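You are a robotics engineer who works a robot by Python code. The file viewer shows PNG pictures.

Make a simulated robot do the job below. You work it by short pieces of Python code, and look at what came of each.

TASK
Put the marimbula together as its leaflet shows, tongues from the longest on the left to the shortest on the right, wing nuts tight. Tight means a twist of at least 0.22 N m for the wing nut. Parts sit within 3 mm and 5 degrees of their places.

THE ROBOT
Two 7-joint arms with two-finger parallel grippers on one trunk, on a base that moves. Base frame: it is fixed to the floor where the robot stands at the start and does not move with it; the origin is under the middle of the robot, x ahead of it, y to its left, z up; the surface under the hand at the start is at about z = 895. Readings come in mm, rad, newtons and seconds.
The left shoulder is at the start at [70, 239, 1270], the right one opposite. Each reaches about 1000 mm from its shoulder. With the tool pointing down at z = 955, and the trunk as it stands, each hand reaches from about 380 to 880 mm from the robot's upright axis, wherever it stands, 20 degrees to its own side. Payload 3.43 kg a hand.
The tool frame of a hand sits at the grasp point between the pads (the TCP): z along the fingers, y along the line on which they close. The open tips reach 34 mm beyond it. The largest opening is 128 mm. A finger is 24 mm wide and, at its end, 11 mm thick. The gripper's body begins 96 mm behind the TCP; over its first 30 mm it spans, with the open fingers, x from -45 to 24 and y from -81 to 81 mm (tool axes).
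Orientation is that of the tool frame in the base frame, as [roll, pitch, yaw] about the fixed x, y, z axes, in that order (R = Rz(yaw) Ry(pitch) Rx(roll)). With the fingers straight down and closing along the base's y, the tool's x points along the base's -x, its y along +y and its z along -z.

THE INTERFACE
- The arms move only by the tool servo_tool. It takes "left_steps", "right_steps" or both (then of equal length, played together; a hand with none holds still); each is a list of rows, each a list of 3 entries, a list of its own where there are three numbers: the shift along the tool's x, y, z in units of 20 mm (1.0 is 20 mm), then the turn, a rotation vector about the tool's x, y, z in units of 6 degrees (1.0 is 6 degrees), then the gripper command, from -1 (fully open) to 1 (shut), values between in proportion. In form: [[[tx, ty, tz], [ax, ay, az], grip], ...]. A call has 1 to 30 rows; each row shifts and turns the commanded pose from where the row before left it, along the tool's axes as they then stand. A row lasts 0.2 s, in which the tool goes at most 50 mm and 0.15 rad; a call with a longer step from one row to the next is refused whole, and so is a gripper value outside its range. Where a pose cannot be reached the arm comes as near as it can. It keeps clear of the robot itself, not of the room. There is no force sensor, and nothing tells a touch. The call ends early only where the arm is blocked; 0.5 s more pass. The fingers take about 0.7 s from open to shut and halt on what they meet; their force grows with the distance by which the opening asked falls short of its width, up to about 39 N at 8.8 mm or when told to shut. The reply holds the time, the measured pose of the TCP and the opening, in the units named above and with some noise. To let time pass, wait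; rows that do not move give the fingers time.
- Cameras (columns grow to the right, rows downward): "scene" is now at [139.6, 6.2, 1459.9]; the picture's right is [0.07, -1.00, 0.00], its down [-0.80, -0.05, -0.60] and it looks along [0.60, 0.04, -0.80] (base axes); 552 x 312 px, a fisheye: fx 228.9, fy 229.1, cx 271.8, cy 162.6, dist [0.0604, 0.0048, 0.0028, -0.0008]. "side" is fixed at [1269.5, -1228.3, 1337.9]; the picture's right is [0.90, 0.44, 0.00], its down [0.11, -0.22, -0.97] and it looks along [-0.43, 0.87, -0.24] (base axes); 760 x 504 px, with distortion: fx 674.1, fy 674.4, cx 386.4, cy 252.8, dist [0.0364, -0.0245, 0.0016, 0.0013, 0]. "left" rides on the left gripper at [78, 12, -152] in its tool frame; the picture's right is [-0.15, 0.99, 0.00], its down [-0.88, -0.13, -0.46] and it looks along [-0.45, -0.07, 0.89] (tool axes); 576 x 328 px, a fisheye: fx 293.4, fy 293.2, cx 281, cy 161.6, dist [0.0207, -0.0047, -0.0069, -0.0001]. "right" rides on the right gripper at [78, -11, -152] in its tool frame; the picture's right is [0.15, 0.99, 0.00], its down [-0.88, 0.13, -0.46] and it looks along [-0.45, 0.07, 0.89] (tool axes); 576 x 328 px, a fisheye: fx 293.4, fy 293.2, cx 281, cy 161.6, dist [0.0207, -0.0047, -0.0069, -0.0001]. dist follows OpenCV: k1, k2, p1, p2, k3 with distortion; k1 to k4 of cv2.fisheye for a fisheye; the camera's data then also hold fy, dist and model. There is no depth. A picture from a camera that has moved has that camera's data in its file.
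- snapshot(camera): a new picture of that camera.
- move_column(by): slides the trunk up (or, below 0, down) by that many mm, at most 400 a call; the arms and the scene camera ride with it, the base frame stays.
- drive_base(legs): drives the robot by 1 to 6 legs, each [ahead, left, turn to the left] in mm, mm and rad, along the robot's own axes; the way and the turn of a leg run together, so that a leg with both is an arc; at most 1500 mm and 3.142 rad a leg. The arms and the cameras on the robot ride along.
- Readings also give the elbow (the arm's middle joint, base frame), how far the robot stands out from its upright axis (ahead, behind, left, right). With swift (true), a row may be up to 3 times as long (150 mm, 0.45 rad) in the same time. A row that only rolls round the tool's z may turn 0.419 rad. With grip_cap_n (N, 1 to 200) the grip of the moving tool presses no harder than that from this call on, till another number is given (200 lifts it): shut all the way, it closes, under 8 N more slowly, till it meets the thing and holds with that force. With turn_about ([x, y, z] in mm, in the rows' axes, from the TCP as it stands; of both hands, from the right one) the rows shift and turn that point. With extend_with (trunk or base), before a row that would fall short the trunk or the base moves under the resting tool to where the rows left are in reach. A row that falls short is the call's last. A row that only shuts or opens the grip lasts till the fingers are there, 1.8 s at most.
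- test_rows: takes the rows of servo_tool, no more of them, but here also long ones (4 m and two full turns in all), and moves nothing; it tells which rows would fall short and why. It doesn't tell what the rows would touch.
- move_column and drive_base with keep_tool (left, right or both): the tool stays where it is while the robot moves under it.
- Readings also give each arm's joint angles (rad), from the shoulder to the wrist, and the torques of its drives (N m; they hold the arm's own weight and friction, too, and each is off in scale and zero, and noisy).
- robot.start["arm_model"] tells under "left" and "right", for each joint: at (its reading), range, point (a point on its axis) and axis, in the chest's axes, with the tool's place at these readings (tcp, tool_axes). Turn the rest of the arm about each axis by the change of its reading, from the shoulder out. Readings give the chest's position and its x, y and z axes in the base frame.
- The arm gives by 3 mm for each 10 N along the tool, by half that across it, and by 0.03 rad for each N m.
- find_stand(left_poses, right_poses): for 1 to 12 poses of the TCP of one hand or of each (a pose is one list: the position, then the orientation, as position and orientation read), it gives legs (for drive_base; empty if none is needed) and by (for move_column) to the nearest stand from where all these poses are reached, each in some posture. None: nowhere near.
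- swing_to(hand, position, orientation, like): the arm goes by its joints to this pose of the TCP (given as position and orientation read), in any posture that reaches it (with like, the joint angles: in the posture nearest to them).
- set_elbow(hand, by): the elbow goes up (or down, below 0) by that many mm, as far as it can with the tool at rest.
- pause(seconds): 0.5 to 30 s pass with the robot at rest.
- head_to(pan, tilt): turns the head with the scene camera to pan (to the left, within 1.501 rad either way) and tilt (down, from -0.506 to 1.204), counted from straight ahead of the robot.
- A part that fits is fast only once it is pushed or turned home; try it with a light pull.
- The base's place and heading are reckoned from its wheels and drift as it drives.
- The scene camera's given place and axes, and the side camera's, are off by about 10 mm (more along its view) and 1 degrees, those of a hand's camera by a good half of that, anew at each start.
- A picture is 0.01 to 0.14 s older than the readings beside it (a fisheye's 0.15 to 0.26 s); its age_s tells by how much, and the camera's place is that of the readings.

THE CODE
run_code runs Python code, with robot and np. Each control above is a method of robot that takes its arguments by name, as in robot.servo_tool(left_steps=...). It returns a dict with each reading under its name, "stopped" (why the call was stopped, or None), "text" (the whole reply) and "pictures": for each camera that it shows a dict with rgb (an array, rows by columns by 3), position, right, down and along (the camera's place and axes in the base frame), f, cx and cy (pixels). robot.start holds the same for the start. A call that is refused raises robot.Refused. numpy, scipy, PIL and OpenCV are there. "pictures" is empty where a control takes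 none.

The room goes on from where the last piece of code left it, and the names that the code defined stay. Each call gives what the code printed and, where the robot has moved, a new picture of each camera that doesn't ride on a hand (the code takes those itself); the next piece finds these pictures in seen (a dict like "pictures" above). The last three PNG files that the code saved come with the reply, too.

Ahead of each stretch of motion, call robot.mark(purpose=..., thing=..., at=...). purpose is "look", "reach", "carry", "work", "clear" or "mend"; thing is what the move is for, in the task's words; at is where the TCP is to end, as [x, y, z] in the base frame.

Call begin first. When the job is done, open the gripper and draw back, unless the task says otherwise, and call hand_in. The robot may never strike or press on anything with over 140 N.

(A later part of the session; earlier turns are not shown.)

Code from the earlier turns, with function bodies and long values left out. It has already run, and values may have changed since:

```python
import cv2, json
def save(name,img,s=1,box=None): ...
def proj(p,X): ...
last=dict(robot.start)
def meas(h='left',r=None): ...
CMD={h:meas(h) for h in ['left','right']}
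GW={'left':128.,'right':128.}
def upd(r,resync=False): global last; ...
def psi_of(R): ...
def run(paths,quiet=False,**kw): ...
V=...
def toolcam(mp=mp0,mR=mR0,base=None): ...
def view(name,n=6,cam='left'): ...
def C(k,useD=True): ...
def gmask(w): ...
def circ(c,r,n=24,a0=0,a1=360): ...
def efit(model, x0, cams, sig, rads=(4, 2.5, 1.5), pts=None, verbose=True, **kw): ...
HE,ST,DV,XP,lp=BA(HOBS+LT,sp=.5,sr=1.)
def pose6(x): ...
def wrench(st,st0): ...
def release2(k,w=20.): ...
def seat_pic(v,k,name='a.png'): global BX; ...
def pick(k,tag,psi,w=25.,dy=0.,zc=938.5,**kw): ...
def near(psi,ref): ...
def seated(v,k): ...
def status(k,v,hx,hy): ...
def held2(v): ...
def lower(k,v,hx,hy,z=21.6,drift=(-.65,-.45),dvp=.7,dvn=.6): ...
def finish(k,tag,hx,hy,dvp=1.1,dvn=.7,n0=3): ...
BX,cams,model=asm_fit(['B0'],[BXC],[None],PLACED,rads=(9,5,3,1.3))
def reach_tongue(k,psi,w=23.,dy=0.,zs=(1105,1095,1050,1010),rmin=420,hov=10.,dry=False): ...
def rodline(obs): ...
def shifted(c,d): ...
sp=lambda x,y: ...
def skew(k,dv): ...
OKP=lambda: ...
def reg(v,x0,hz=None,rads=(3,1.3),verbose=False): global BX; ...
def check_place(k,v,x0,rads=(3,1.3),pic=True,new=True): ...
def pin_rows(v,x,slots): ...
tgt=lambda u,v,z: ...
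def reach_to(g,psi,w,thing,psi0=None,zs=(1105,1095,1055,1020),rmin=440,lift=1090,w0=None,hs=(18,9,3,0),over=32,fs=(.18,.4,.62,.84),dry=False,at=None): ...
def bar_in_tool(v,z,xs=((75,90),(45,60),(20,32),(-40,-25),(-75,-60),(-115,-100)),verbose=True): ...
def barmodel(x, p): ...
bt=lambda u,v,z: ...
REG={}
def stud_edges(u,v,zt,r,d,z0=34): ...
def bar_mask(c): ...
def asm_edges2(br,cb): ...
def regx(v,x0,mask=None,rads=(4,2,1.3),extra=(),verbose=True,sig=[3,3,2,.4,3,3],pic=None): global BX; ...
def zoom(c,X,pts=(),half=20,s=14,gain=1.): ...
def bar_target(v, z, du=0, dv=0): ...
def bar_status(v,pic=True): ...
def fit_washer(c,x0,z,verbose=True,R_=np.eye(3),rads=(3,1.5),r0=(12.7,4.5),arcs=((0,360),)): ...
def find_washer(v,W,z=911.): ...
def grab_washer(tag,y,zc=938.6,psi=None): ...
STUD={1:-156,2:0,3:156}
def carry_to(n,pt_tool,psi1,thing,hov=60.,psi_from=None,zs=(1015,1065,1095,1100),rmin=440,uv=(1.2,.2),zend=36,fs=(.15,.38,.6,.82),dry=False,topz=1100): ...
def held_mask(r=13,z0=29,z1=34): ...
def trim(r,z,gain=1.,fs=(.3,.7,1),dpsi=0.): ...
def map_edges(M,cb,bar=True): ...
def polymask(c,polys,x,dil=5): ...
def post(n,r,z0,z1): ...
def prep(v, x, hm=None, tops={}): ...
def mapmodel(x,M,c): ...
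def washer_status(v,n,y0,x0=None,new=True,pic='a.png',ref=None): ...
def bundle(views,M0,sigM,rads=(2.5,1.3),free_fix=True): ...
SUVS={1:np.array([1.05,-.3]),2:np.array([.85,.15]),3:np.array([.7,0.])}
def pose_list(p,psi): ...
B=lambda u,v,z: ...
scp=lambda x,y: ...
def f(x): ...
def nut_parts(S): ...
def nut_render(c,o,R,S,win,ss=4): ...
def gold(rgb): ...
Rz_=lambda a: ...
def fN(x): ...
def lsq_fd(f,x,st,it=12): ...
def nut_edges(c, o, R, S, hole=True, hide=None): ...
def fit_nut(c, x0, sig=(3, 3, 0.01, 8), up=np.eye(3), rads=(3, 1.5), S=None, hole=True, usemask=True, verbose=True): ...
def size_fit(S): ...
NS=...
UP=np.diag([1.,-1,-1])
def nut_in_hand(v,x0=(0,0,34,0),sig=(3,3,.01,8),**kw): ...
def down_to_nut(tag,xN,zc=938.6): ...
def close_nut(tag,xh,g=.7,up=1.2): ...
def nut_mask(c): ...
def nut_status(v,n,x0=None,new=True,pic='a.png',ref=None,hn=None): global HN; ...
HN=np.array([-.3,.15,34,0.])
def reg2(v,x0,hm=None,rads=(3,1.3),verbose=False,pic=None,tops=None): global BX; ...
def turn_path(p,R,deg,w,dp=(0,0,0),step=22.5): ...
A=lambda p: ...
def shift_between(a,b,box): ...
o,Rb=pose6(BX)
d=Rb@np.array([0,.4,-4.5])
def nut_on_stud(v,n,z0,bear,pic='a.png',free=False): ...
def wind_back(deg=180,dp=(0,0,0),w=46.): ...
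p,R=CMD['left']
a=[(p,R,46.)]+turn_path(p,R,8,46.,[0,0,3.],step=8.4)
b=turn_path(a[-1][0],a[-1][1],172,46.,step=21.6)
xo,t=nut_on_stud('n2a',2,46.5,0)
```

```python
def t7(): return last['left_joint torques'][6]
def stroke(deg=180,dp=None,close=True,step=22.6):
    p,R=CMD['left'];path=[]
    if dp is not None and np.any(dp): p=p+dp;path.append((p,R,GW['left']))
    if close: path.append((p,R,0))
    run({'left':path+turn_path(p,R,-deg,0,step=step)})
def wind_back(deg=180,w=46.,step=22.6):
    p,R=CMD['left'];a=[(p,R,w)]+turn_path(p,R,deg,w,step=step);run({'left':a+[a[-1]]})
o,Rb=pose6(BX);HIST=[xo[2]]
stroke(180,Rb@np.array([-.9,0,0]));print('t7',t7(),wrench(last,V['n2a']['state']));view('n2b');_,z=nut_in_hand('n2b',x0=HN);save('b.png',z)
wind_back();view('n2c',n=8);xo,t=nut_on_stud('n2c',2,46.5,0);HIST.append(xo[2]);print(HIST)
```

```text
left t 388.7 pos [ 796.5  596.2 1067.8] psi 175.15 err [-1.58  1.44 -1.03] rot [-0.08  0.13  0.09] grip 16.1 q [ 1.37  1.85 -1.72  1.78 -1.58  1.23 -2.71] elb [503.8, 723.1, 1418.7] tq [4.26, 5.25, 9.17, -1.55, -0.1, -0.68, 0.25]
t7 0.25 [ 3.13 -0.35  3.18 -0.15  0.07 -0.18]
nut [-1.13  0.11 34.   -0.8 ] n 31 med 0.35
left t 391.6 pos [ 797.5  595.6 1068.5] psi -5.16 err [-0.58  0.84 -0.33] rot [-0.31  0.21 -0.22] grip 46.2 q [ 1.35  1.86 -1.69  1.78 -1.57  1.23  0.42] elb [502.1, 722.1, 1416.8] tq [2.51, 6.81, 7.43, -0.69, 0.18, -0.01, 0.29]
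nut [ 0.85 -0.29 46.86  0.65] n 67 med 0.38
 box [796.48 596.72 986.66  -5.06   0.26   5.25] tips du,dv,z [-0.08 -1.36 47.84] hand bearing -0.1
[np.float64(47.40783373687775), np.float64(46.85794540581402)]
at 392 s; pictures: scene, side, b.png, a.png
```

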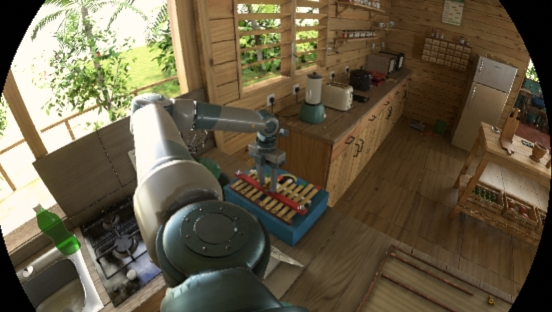

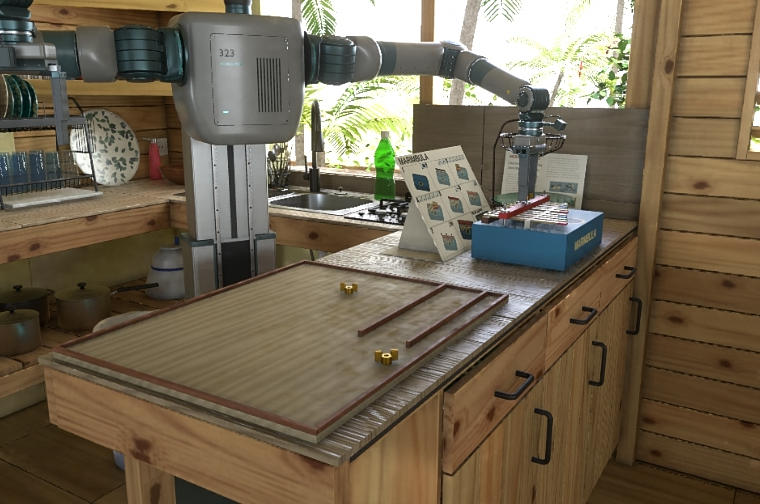

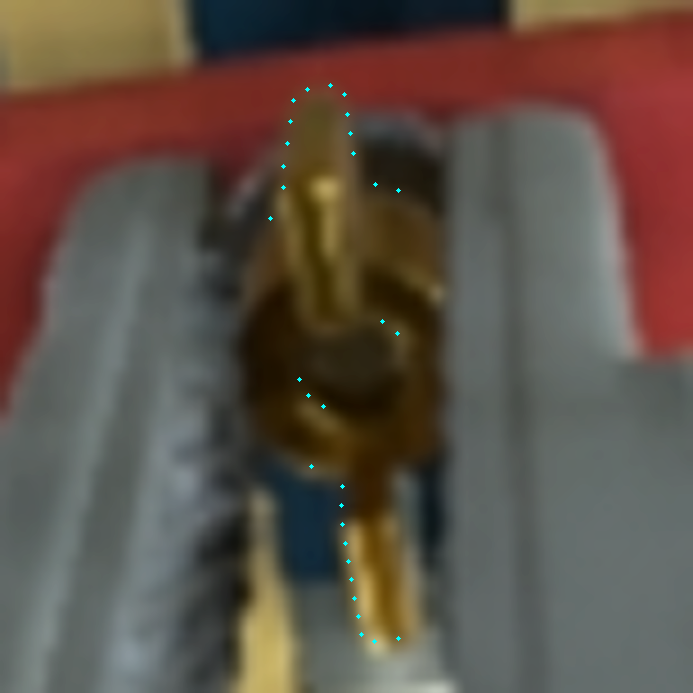

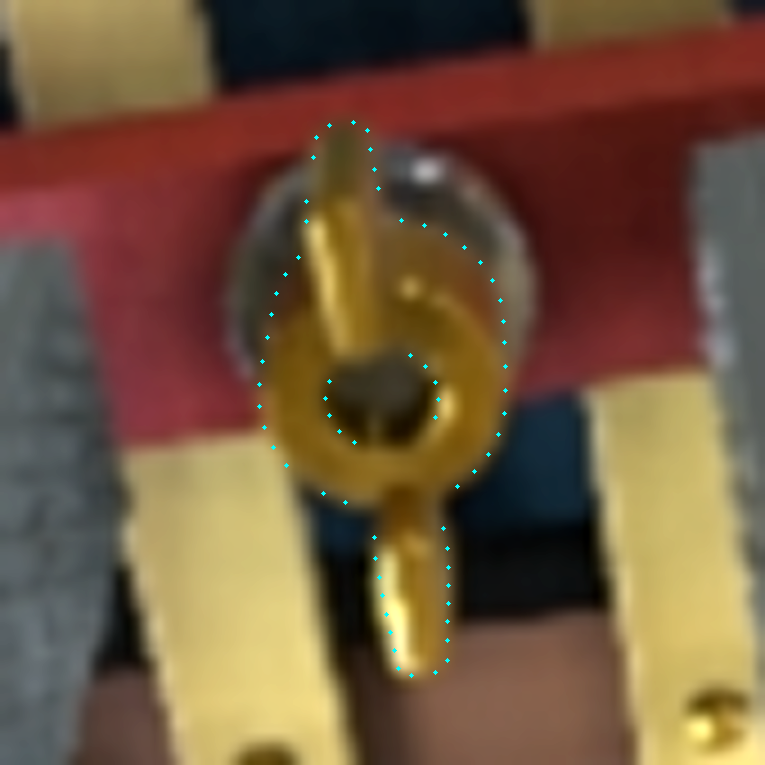

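```python
CNT=[0]
def cycle(n,tag,z_now,t_now,both=False,bear=0,lat=True,ztip=1.5):
    # one half turn; hand shifted toward the stud's axis and the nut's height first
    o,Rb=pose6(BX);d=np.array([-t_now[0],-t_now[1],z_now+ztip-t_now[2]]);d[:2]=np.where(np.abs(d[:2])>1.,d[:2]*.5,0);d[2]=d[2]*.7 if abs(d[2])>1.2 else 0
    CNT[0]+=1;v='%s_%d'%(tag,CNT[0]);stroke(180,Rb@d);T=t7()
    if both:
        p,R=CMD['left'];run({'left':[(p,R,46.)]*2},quiet=True);view(v+'r',n=8);p,R=CMD['left'];a=turn_path(p,R,180,46.,step=22.6);run({'left':a+[a[-1]]},quiet=True)
    else: wind_back()
    view(v,n=8);x,t=nut_on_stud(v,n,z_now-.6,bear);print('== t7 %.2f z %.2f bearing %.1f'%(T,x[2],x[3]));return x,t,T,v
for i in range(4):
    xo,t,T,v=cycle(2,'n2',xo[2],t,both=(i==3));HIST.append(xo[2])
    if T<.1 or abs(xo[3])>6: break
print(np.round(HIST,2))
```

```text
left t 394.4 pos [ 797.6  595.8 1068.3] psi 175.10 err [-0.54  0.36 -0.53] rot [0.1  0.17 0.04] grip 16.1 q [ 1.34  1.85 -1.69  1.78 -1.58  1.23 -2.71] elb [505.4, 723.7, 1418.8] tq [3.89, 6.08, 8.14, -0.8, -0.17, -0.87, 0.33]
left t 397.1 pos [ 797.4  595.1 1070.4] psi -4.87 err [-0.74 -0.34  1.57] rot [0.21 0.05 0.07] grip 46.0 q [ 1.35  1.85 -1.69  1.78 -1.58  1.24  0.43] elb [502.3, 721.1, 1418.7] tq [1.83, 7.28, 6.95, -1.29, -0.07, -0.12, 0.31]
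nut [ 0.85 -0.26 46.25  0.19] n 63 med 0.33
 box [795.94 596.   987.88  -4.41   1.57   5.25] tips du,dv,z [ 0.39 -0.74 48.53] hand bearing -0.5
== t7 0.33 z 46.25 bearing 0.2
left t 399.8 pos [ 797.5  595.6 1068.1] psi 175.15 err [-0.64  0.16 -0.73] rot [-0.09  0.07  0.09] grip 16.4 q [ 1.36  1.85 -1.7   1.78 -1.58  1.23 -2.71] elb [502.3, 721.1, 1418.7] tq [4.4, 6.92, 8.0, -2.17, -0.28, -0.26, 0.3]
left t 402.6 pos [ 798.6  596.4 1069.3] psi -4.87 err [0.46 0.96 0.47] rot [0.16 0.22 0.07] grip 46.3 q [ 1.37  1.85 -1.71  1.78 -1.58  1.24  0.43] elb [505.5, 723.7, 1415.2] tq [3.47, 5.93, 7.39, -0.05, -0.06, 0.06, 0.46]
nut [ 0.85 -0.25 45.47  1.1 ] n 67 med 0.34
 box [796.43 596.57 987.49  -4.32   2.38   6.25] tips du,dv,z [ 0.89  0.04 47.82] hand bearing -0.5
== t7 0.30 z 45.47 bearing 1.1
left t 405.3 pos [ 797.5  594.3 1068.9] psi 175.04 err [-0.64 -1.14  0.07] rot [-0.03  0.07 -0.02] grip 16.1 q [ 1.36  1.85 -1.71  1.78 -1.58  1.23 -2.72] elb [506.1, 722.0, 1416.9] tq [3.87, 7.52, 8.61, -2.21, -0.44, -0.11, 0.42]
left t 408.0 pos [ 797.1  595.6 1070.4] psi -4.98 err [-1.04  0.16  1.57] rot [ 0.04  0.06 -0.04] grip 46.4 q [ 1.33  1.86 -1.67  1.79 -1.58  1.24  0.43] elb [502.8, 722.6, 1417.1] tq [2.64, 8.26, 7.59, 0.09, -0.07, -0.25, 0.31]
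nut [ 0.85 -0.3  44.94 -0.25] n 68 med 0.22
 box [796.1  596.22 988.53  -4.51   1.8    3.72] tips du,dv,z [-0.02 -0.59 47.87] hand bearing -0.5
== t7 0.42 z 44.94 bearing -0.2
left t 410.9 pos [ 797.5  596.8 1066.6] psi 175.21 err [-0.64  1.36 -1.23] rot [-0.09  0.07  0.15] grip 16.4 q [ 1.34  1.85 -1.69  1.78 -1.58  1.22 -2.71] elb [506.0, 722.5, 1422.5] tq [2.5, 8.11, 9.25, -1.66, -0.05, -0.19, 0.25]
nut [ 0.85 -0.2  44.21  1.47] n 68 med 0.32
 box [795.48 596.04 987.78  -4.53   0.67   3.46] tips du,dv,z [ 0.44  0.64 47.23] hand bearing -0.1
== t7 0.25 z 44.21 bearing 1.5
[47.41 46.86 46.25 45.47 44.94 44.21]
at 414 s; pictures: scene, side, a.png
```

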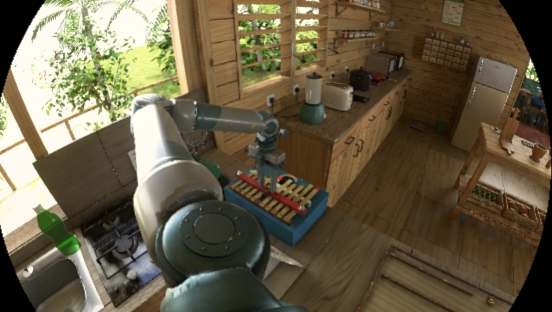

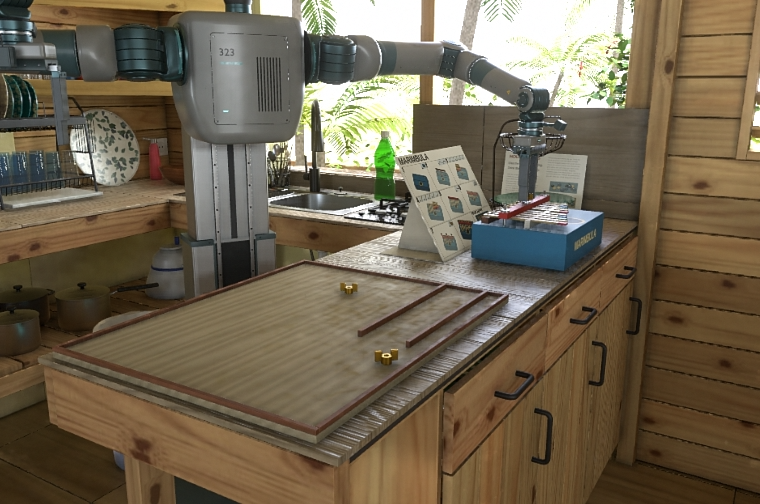

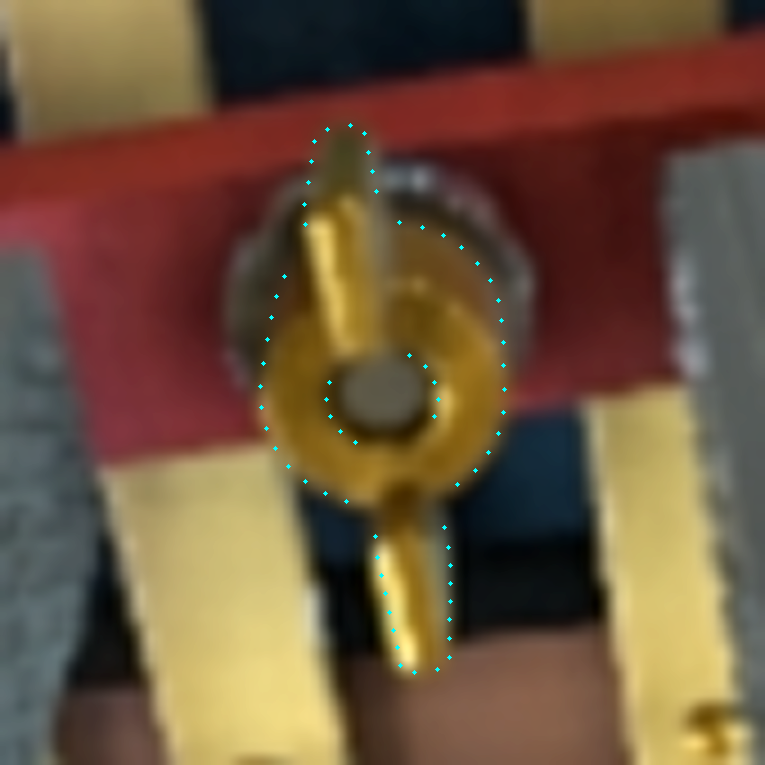

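```python
def boxcam(v,x=None):
    c=C(v);o,Rb=pose6(REG[v] if x is None else x);cc=dict(c);cc['position']=Rb.T@(c['position']-o)
    for kk in('right','down','along'): cc[kk]=Rb.T@c[kk]
    cc['mask']=gmask(V[v]['state']['left_grip_width']);return cc
def gap_fit(vs,n,z0,bear,pic='a.png'):
    cs=[]
    for v in vs: reg2(v,BX,nut_mask,rads=(4,2,1.3));cs.append(boxcam(v));print(v,BX)
    s=SUVS[n];x=np.array([s[0],STUD[n]+s[1],z0,bear,s[0],STUD[n]+s[1],41.3])
    for rr in(2.5,1.5):
        for c in cs:
            X,T,lab=nut_edges(c,x[:3],Rz_(x[3]),NS);a,t_=circ((0,0,0),12.05,48);hull=[cv2.convexHull(proj(c,P_@Rz_(x[3]).T+x[:3]).astype(np.float32)) for P_ in nut_parts(NS)]
            d=c['position'][:2]-x[4:6];d/=np.linalg.norm(d);a[:,2]=np.where(a[:,:2]@d>1,-4,0)
            k_=[all(cv2.pointPolygonTest(h_,tuple(map(float,u)),True)<-2 for h_ in hull) for u in proj(c,a+x[4:7])];c['e']=(X,T,a[k_],t_[k_])
        def m(y,p): X,T,a,t_=p['e'];R=Rz_(y[3]);return np.vstack([X@R.T+y[:3],a+y[4:7]]),np.vstack([T@R.T,t_])
        x=efit(m,x,cs,[1,1,2,6,1,1,2],rads=(rr,),verbose=rr<2)
    save(pic,np.hstack([zoom(c,x[:3]+[0,0,8],[(m(x,c)[0],(0,255,255))],half=36,s=10,gain=1.3) for c in cs]));return x
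g=gap_fit(['n2_4r','n2_4'],2,44.2,1.)
```

```text
n2_4r [796.47 596.03 988.5   -4.93   2.22  -2.29]
n2_4 [795.48 596.04 987.77  -4.53   0.71   3.43]
fit [ 0.74 -0.07 43.84  1.6   0.98  0.54 42.8 ] 
 sd [0.07 0.03 0.14 0.18 0.09 0.06 0.25] med [(88, 0.34), (92, 0.31)]
at 414 s; pictures: a.png
```

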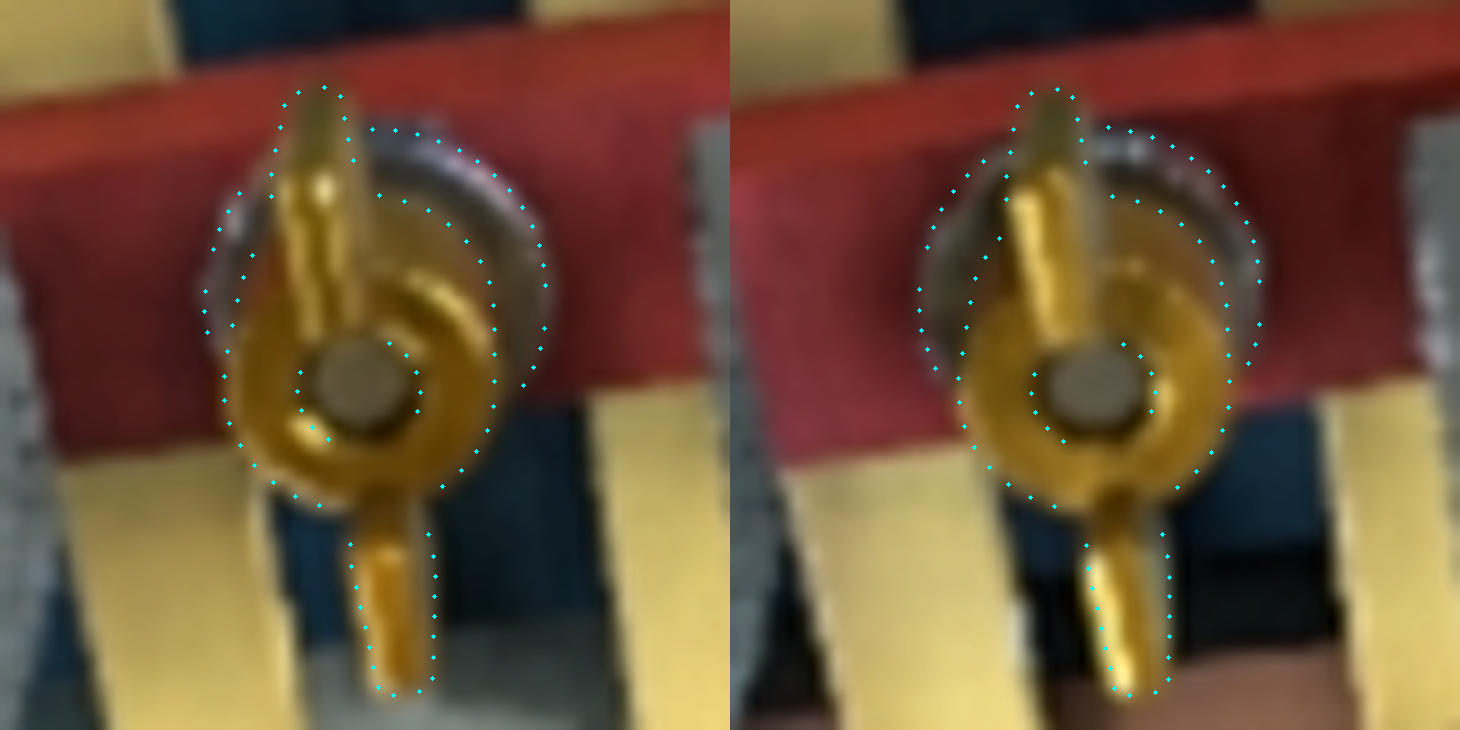

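```python
s_=robot.snapshot(camera='left');print([k_ for k_ in s_ if k_!='pictures'],s_['text'][:600])
o,Rb=pose6(BX);stroke(180,Rb@np.array([0,0,-1.]));print('t7',t7())
wind_back(200,step=22.3);view('n2_5',n=8);xo,t=nut_on_stud('n2_5',2,43.6,1);HIST.append(xo[2])
```

```text
['stopped', 'text', 'taken'] taken
left t 417.2 pos [ 796.9  595.9 1066.5] psi 175.04 err [-1.23  0.46 -0.33] rot [-0.04 -0.05 -0.02] grip 16.1 q [ 1.32  1.85 -1.68  1.78 -1.58  1.22 -2.71] elb [503.7, 722.4, 1418.5] tq [3.95, 8.41, 7.75, -1.85, -0.41, -0.18, 0.31]
t7 0.31
left t 420.1 pos [ 797.8  595.9 1068.2] psi 14.84 err [-0.33  0.46  1.37] rot [-0.23  0.3  -0.22] grip 46.2 q [ 1.36  1.85 -1.7   1.78 -1.58  1.23  0.77] elb [503.7, 722.4, 1418.5] tq [3.42, 6.45, 7.24, -0.71, 0.02, -0.01, 0.36]
nut [ 0.91 -0.2  43.76  1.35] n 59 med 0.32
 box [796.99 595.47 988.47  -4.45  -2.36   2.18] tips du,dv,z [-0.33  0.08 45.74] hand bearing 19.3
at 420 s; pictures: scene, side, a.png
```

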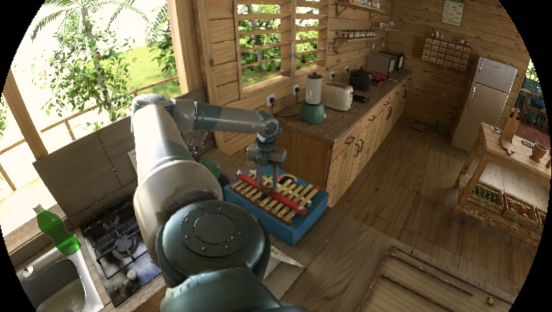

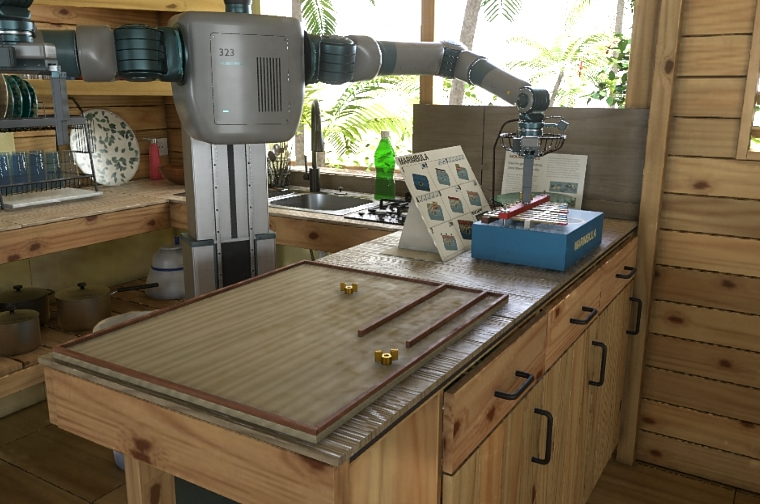

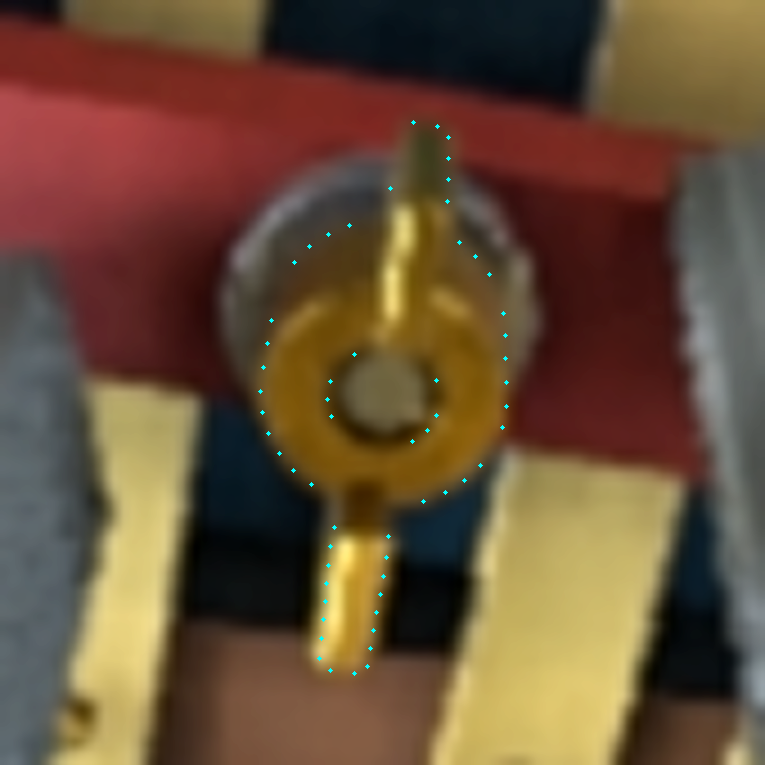

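```python
def wing_angle(v,zb=36.,xy=(0,0),pic=None):
    tc=toolcam(HE['p'],HE['R'],V[v]);f=V[v]['rgb'].astype(np.float32);g=np.clip(((f[...,1]-f[...,2])/(f[...,1]+f[...,2]+14)-.2)/.3,0,1);g=np.maximum(g,np.clip((f[...,1]-190)/40,0,1)*(f[...,1]-f[...,2]>25))
    m=gmask(V[v]['state']['left_grip_width'])==0;q=np.round(proj(tc,[0,0,22])[0]).astype(int);win=(q[0]-36,q[1]-40,72,84);sl=np.s_[win[1]:win[1]+84,win[0]:win[0]+72];best=[]
    gm=g[sl];mm=cv2.dilate(m.astype(np.uint8),np.ones((5,5),np.uint8))[sl]
    for a in np.arange(-45,46,1.5):
        s=[]
        for dx in(-1.5,-.75,0,.75,1.5):
            M=nut_render(tc,np.array([xy[0]+dx,xy[1],zb]),UP@Rz_(a),NS,win,ss=2);s.append((((M-gm)**2)*mm).sum())
        best.append((min(s),a,(np.argmin(s)-2)*.75))
    _,a,dx=min(best)
    if pic is not None:
        pic.append(zoom(tc,[0,0,22],[(P_@(UP@Rz_(a)).T+[xy[0]+dx,xy[1],zb],(0,255,255)) for P_ in nut_parts(NS)[1:]],half=38,s=5,gain=1.3))
    return a
def fine_turn(tag,total=180,step=45,a0=None,close=True,dp=None):
    pics=[];done=0;a_prev=a0
    while done<total-1:
        stroke(step,dp if done==0 else None,close=close and done==0,step=15.1);done+=step;CNT[0]+=1;v='%s_f%d'%(tag,CNT[0]);view(v,n=4);T=t7();a=wing_angle(v,pic=pics);print('== turned',done,'t7',T,'wing',a)
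        if T<.12 or (a_prev is not None and a-a_prev>4): save('b.png',np.hstack(pics));return False,a
        if a_prev is None: a_prev=a
    save('b.png',np.hstack(pics));return True,a
ok,a=fine_turn('n2',a0=-18)
```

```text
left t 421.9 pos [ 798.   595.5 1068.1] psi -29.85 err [-0.13  0.06  1.27] rot [0.   0.2  0.09] grip 16.8 q [ 1.33  1.85 -1.68  1.78 -1.58  1.23 -0.  ] elb [504.9, 724.8, 1418.7] tq [2.66, 5.38, 7.49, -1.38, 0.3, -0.47, 0.29]
== turned 45 t7 0.29 wing 45.0
at 422 s; pictures: scene, side, b.png
```

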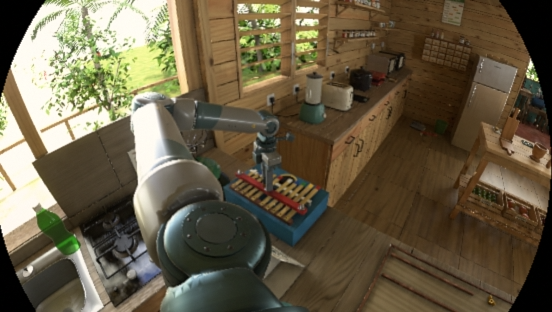

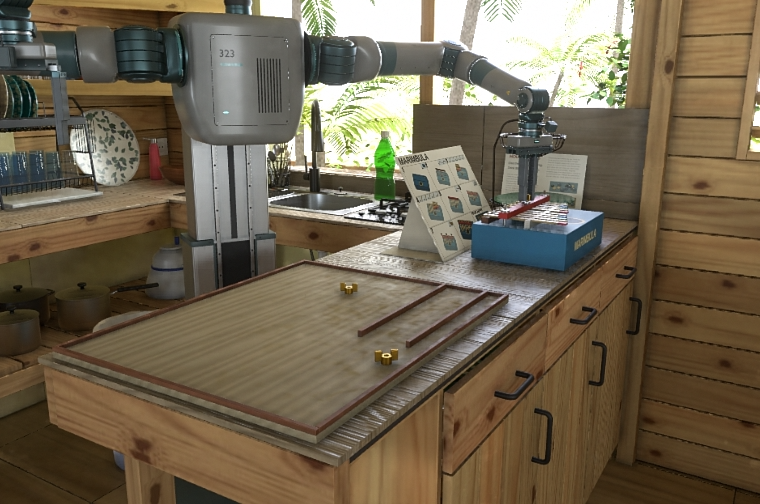

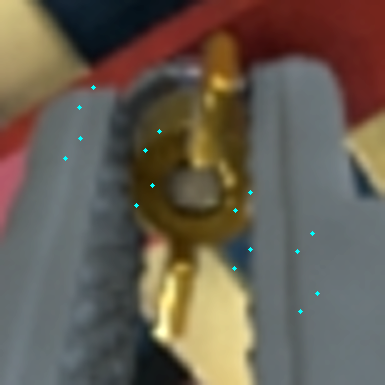

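```python
def wing_angle(v,zb=36.,xy=(0,0),pic=None):
    tc=toolcam(HE['p'],HE['R'],V[v]);f=V[v]['rgb'].astype(np.float32);g=np.clip(((f[...,1]-f[...,2])/(f[...,1]+f[...,2]+14)-.2)/.3,0,1)
    q=np.round(proj(tc,[0,0,22])[0]).astype(int);win=(q[0]-36,q[1]-40,72,84);gm=g[win[1]:win[1]+84,win[0]:win[0]+72];best=[]
    for a in np.arange(-36,40,1.):
        s=[(nut_render(tc,np.array([xy[0]+dx,xy[1],zb]),UP@Rz_(a),NS,win,ss=2)*(gm-.3)).sum() for dx in(-1.5,-.75,0,.75,1.5)];best.append((max(s),a,(np.argmax(s)-2)*.75))
    _,a,dx=max(best)
    if pic is not None: pic.append(zoom(tc,[0,0,22],[(P_@(UP@Rz_(a)).T+[xy[0]+dx,xy[1],zb],(0,255,255)) for P_ in nut_parts(NS)[1:]],half=38,s=5,gain=1.3))
    return a
print([(v,wing_angle(v,zb)) for v,zb in[('n22',34),('n23',34),('n26',34),('n27',34),('n29',34),('n2b',34),('n2_f%d'%CNT[0],36)]])
a0=wing_angle('n2_f%d'%CNT[0])
if abs(a0+19)<5: ok,a=fine_turn('n2',135,a0=a0,close=False)
```

```text
[('n22', np.float64(-1.0)), ('n23', np.float64(-1.0)), ('n26', np.float64(-3.0)), ('n27', np.float64(-1.0)), ('n29', np.float64(-2.0)), ('n2b', np.float64(-2.0)), ('n2_f5', np.float64(-19.0))]
left t 423.2 pos [ 798.   595.5 1067.9] psi -74.94 err [-0.13  0.06  1.07] rot [ 0.17  0.02 -0.  ] grip 16.8 q [ 1.35  1.85 -1.7   1.78 -1.59  1.23 -0.79] elb [502.3, 721.7, 1417.4] tq [3.43, 5.67, 8.66, -0.92, 0.04, -0.66, 0.3]
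== turned 45 t7 0.3 wing -19.0
left t 424.4 pos [ 798.   595.5 1067.7] psi -120.15 err [-0.13  0.06  0.87] rot [ 0.2   0.13 -0.21] grip 16.8 q [ 1.33  1.85 -1.68  1.78 -1.58  1.22 -1.58] elb [507.0, 720.0, 1418.4] tq [3.3, 6.36, 8.01, 0.22, 0.14, -0.73, 0.3]
== turned 90 t7 0.3 wing -19.0
left t 426.1 pos [ 797.9  596.2 1066.8] psi -164.55 err [-0.23  0.76 -0.03] rot [0.13 0.1  0.39] grip 16.8 q [ 1.35  1.85 -1.7   1.78 -1.58  1.22 -2.35] elb [508.7, 722.9, 1419.4] tq [3.49, 8.31, 8.5, -0.95, -0.06, 0.02, 0.31]
== turned 135 t7 0.31 wing -17.0
at 426 s; pictures: scene, side, b.png
```

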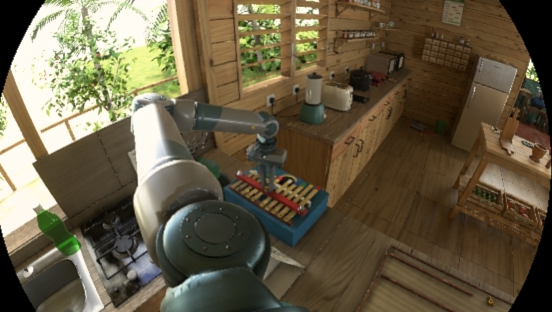

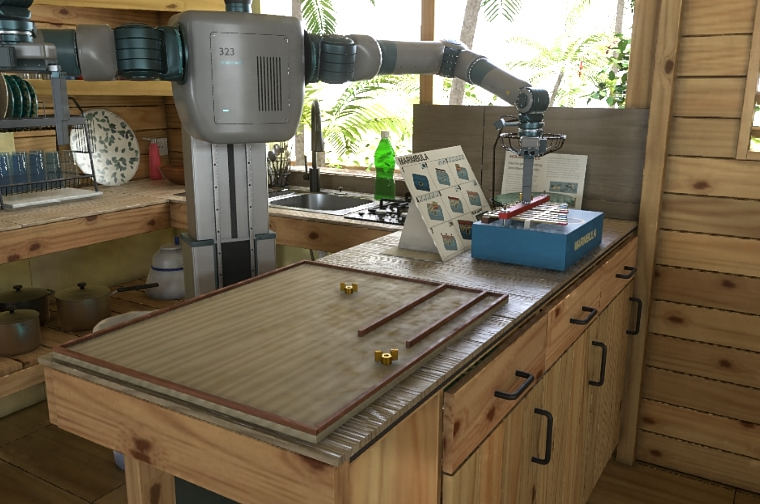

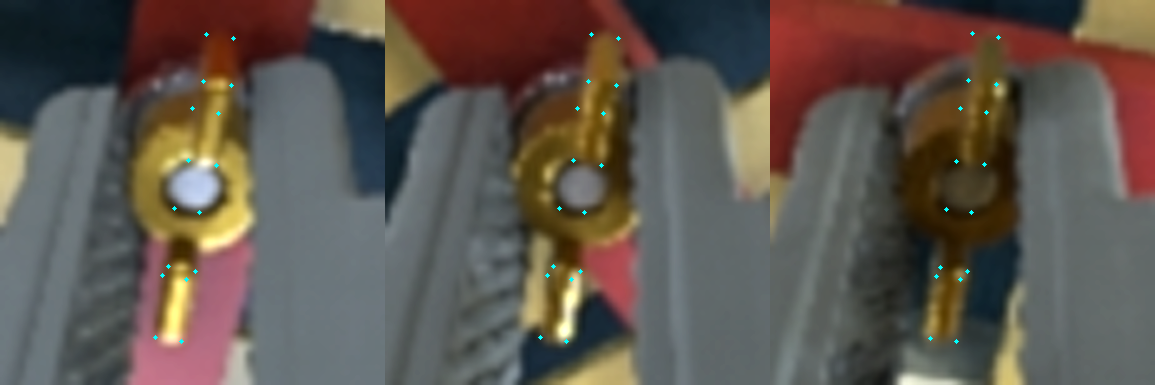

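```python
def fine_cycle(n,tag,z_exp,bear=1.,ztip=2.5):
    wind_back(180);CNT[0]+=1;v='%s_%d'%(tag,CNT[0]);view(v,n=8);x,t=nut_on_stud(v,n,z_exp,bear);HIST.append(x[2]);o,Rb=pose6(BX)
    d=np.array([-t[0],-t[1],x[2]+ztip-t[2]]);d[:2]=np.where(np.abs(d[:2])>1.,d[:2]*.5,0);d[2]=d[2]*.7 if abs(d[2])>1.2 else 0
    return fine_turn(tag,180,a0=-19,dp=Rb@d)
ok,a=fine_cycle(2,'n2',43.1);print(ok,np.round(HIST,2))
```

```text
left t 429.6 pos [ 796.9  596.6 1068. ] psi 14.95 err [-1.23  1.16  1.17] rot [-0.1   0.28 -0.11] grip 45.5 q [ 1.34  1.85 -1.68  1.78 -1.57  1.23  0.77] elb [502.6, 724.0, 1416.2] tq [2.85, 6.68, 7.21, -1.08, -0.02, -0.21, 0.31]
nut [ 0.91 -0.22 43.23  1.36] n 60 med 0.26
 box [796.06 596.01 987.07  -5.    -1.34   1.92] tips du,dv,z [-0.31  0.38 46.93] hand bearing 19.9
left t 431.3 pos [ 798.   595.6 1066.7] psi -29.45 err [-0.13  0.16 -0.13] rot [-0.14 -0.05  0.49] grip 16.1 q [ 1.34  1.86 -1.69  1.78 -1.58  1.22 -0.  ] elb [502.6, 724.0, 1416.2] tq [1.23, 8.46, 5.98, -0.47, 0.02, 0.07, 0.21]
== turned 45 t7 0.21 wing 0.0
False [47.41 46.86 46.25 45.47 44.94 44.21 43.76 43.23]
at 431 s; pictures: scene, side, a.png, b.png
```

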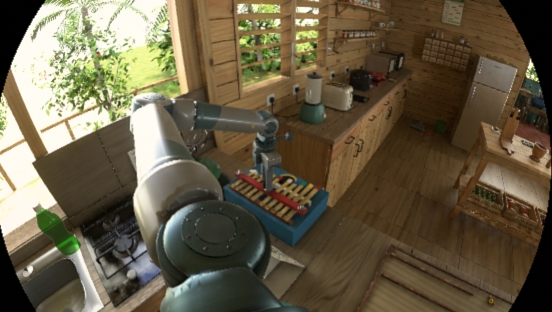

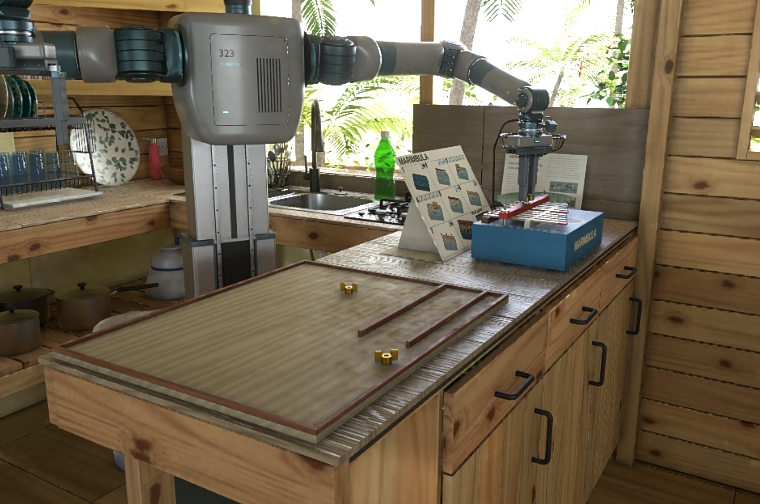

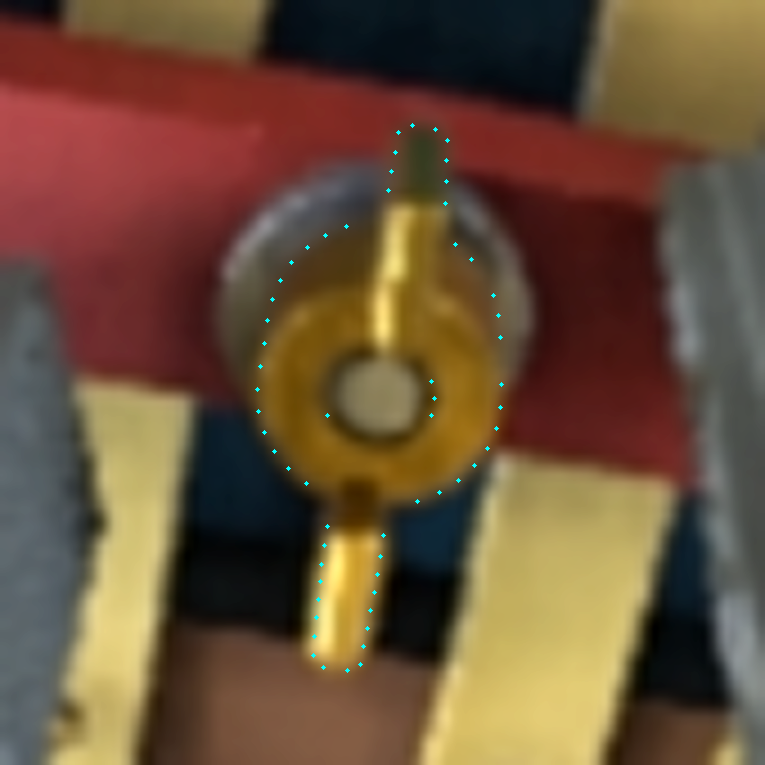

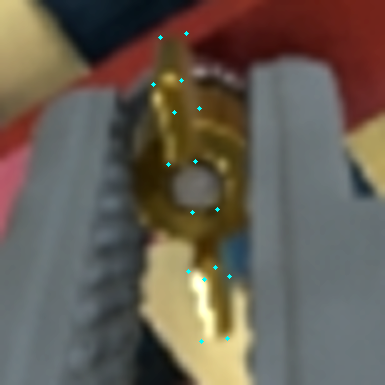

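```python
def small(tag,deg,n=2,pics=None):
    stroke(deg,None,close=False,step=5);T=[t7()];E=[(psi_of(meas()[1])-psi_of(CMD['left'][1])+180)%360-180]
    for _ in range(n-1): upd(robot.pause(seconds=.5));T.append(t7());E.append((psi_of(meas()[1])-psi_of(CMD['left'][1])+180)%360-180)
    CNT[0]+=1;v='%s_s%d'%(tag,CNT[0]);view(v,n=6);a=wing_angle(v,pic=pics);x,z=nut_in_hand(v,x0=(0,0,36,a),verbose=False)
    print('== psi %.1f'%psi_of(CMD['left'][1]),'t7',T,'lag',np.round(E,2),'wing',a,'%.1f'%x[3],'nut bearing %.1f'%(psi_of(meas()[1])+a),'grip',last['left_grip_width']);return np.mean(T),a,z
pics=[];x,z0_=nut_in_hand('n2_f%d'%CNT[0],x0=(0,0,36,3));T,a,z=small('n2',14,pics=pics);save('a.png',np.hstack([z0_,z]))
```

```text
nut [ 0.65  1.28 36.    3.2 ] n 26 med 0.29
left t 432.4 pos [ 798.   595.6 1066.6] psi -43.54 err [-0.13  0.16 -0.23] rot [-0.11 -0.05  0.4 ] grip 16.3 q [ 1.32  1.85 -1.68  1.78 -1.57  1.22 -0.25] elb [506.7, 721.1, 1419.3] tq [1.92, 7.88, 7.1, -2.1, -0.25, -0.09, 0.07]
== psi -43.9 t7 [0.07, 0.1] lag [0.4  0.22] wing 2.0 2.8 nut bearing -41.7 grip 16.3
at 433 s; pictures: scene, side, a.png
```

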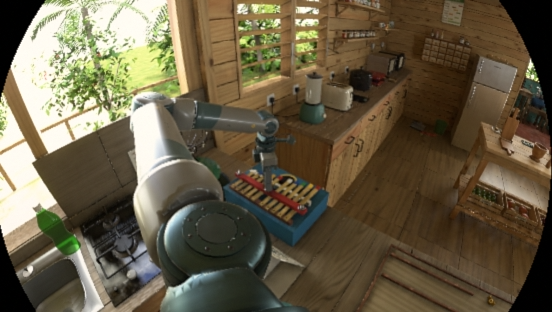

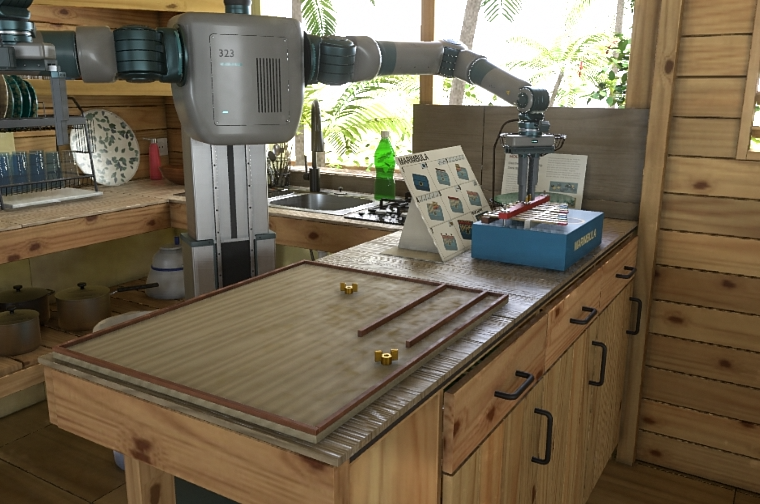

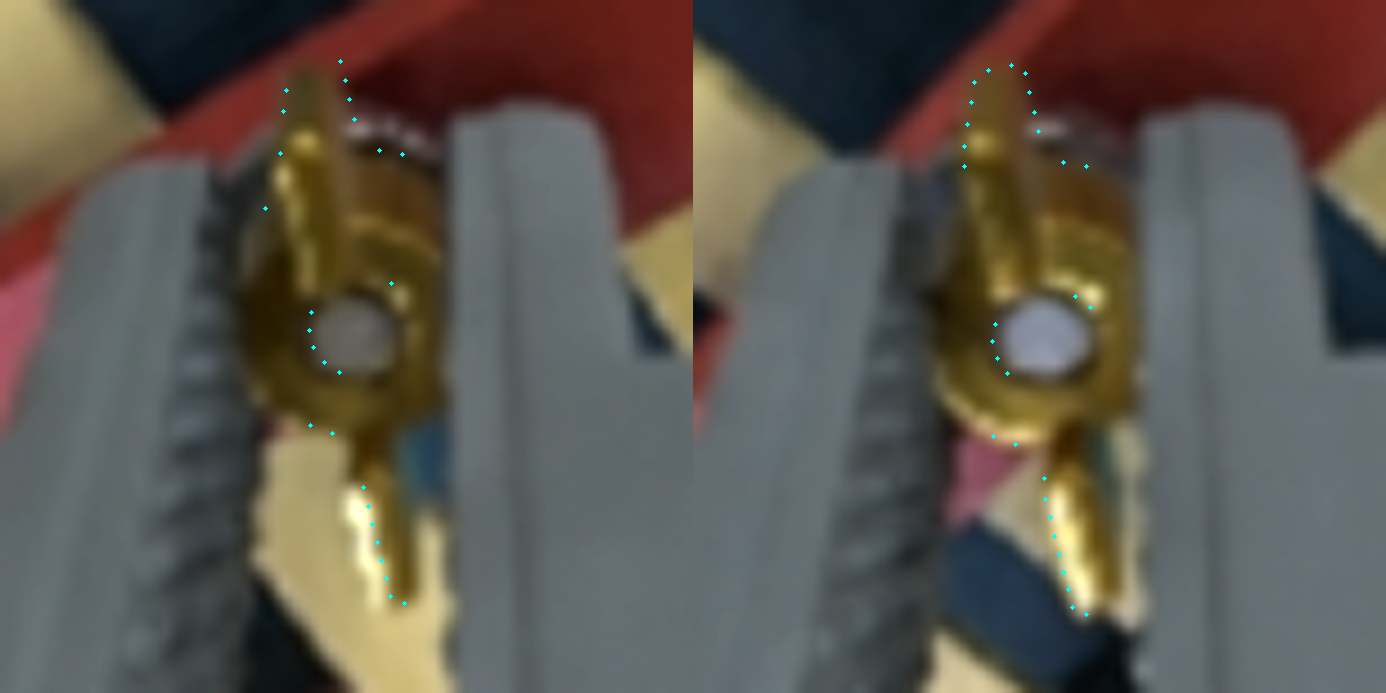

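```python
T,a,z=small('n2',12,n=3);save('a.png',z)
```

```text
left t 434.0 pos [ 798.1  595.6 1066.6] psi -55.41 err [-0.03  0.16 -0.23] rot [-0.09  0.34  0.54] grip 16.8 q [ 1.31  1.85 -1.67  1.78 -1.57  1.22 -0.46] elb [506.7, 723.0, 1419.1] tq [2.76, 7.74, 8.62, -2.03, -0.39, -0.24, 0.09]
== psi -55.9 t7 [0.09, 0.19, 0.29] lag [0.53 0.42 0.42] wing 6.0 9.8 nut bearing -49.5 grip 16.8
at 435 s; pictures: scene, side, a.png
```

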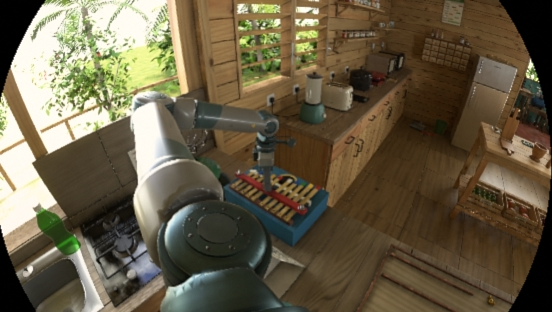

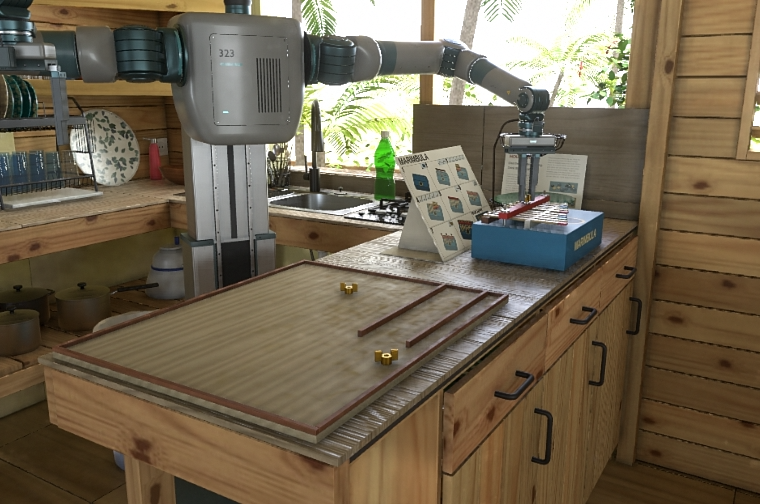

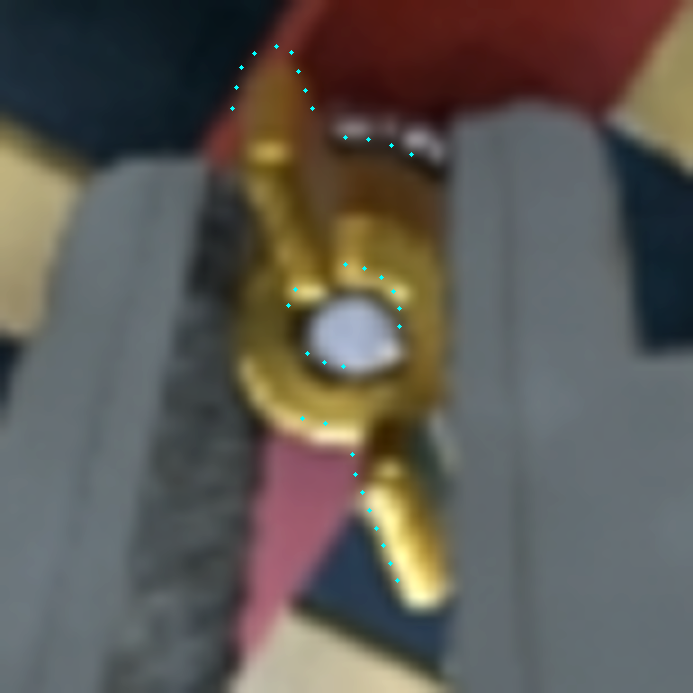

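```python
T,a,z1=small('n2',20,n=2);save('a.png',z1)
c=reg2('n2_s%d'%CNT[0],BX,nut_mask);save('b.png',zoom(c,c['tcp']+c['Rt']@[0,0,22],half=38,s=9,gain=1.3))
```

```text
left t 436.3 pos [ 797.8  596.1 1066.6] psi -75.46 err [-0.33  0.66 -0.23] rot [0.1  0.3  0.48] grip 16.8 q [ 1.32  1.85 -1.67  1.78 -1.57  1.22 -0.81] elb [506.8, 722.7, 1420.4] tq [2.21, 8.57, 7.4, -1.16, -0.36, -0.23, 0.02]
== psi -75.9 t7 [0.02, 0.18] lag [0.48 0.25] wing 23.0 24.1 nut bearing -52.7 grip 16.8
at 437 s; pictures: scene, side, a.png, b.png
```

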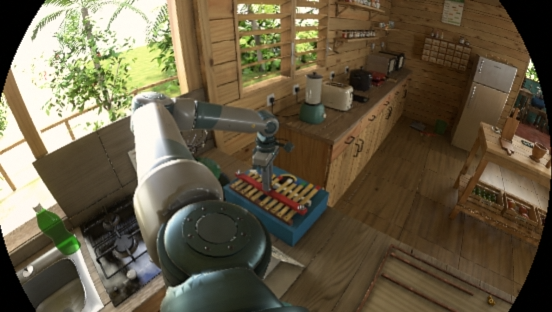

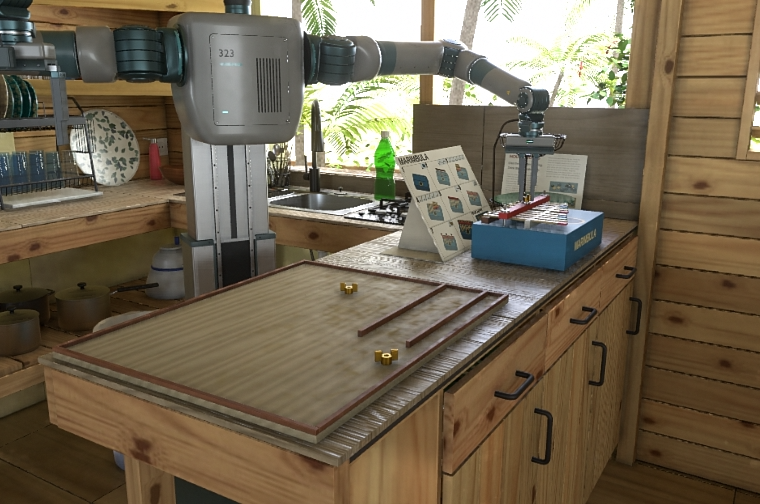

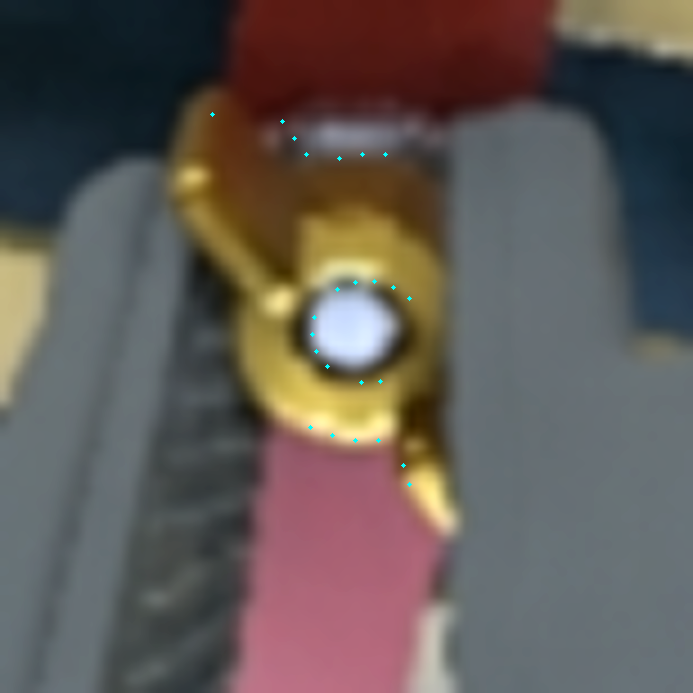

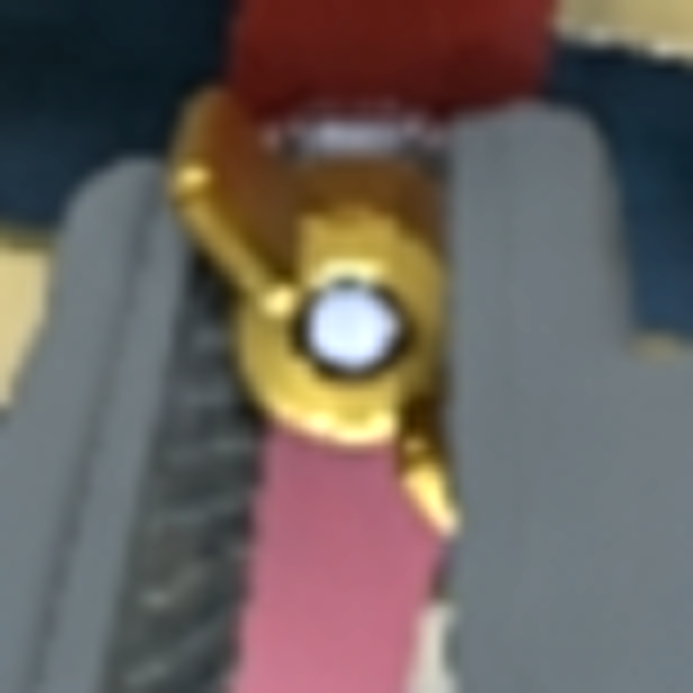

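```python
T,a,z1=small('n2',6,n=3)
c=C('n2_s%d'%CNT[0]);save('b.png',zoom(c,c['tcp']+c['Rt']@[0,0,22],half=38,s=9,gain=1.3))
```

```text
left t 437.6 pos [ 797.9  596.  1066.6] psi -81.07 err [-0.23  0.56 -0.23] rot [0.02 0.27 0.87] grip 16.8 q [ 1.31  1.85 -1.67  1.78 -1.57  1.22 -0.91] elb [506.8, 722.7, 1420.4] tq [2.14, 8.62, 6.88, -1.38, -0.45, -0.41, 0.02]
== psi -81.9 t7 [0.02, -0.16, 0.27] lag [0.87 0.47 0.41] wing 23.0 28.6 nut bearing -58.5 grip 16.8
at 439 s; pictures: scene, side, b.png
```

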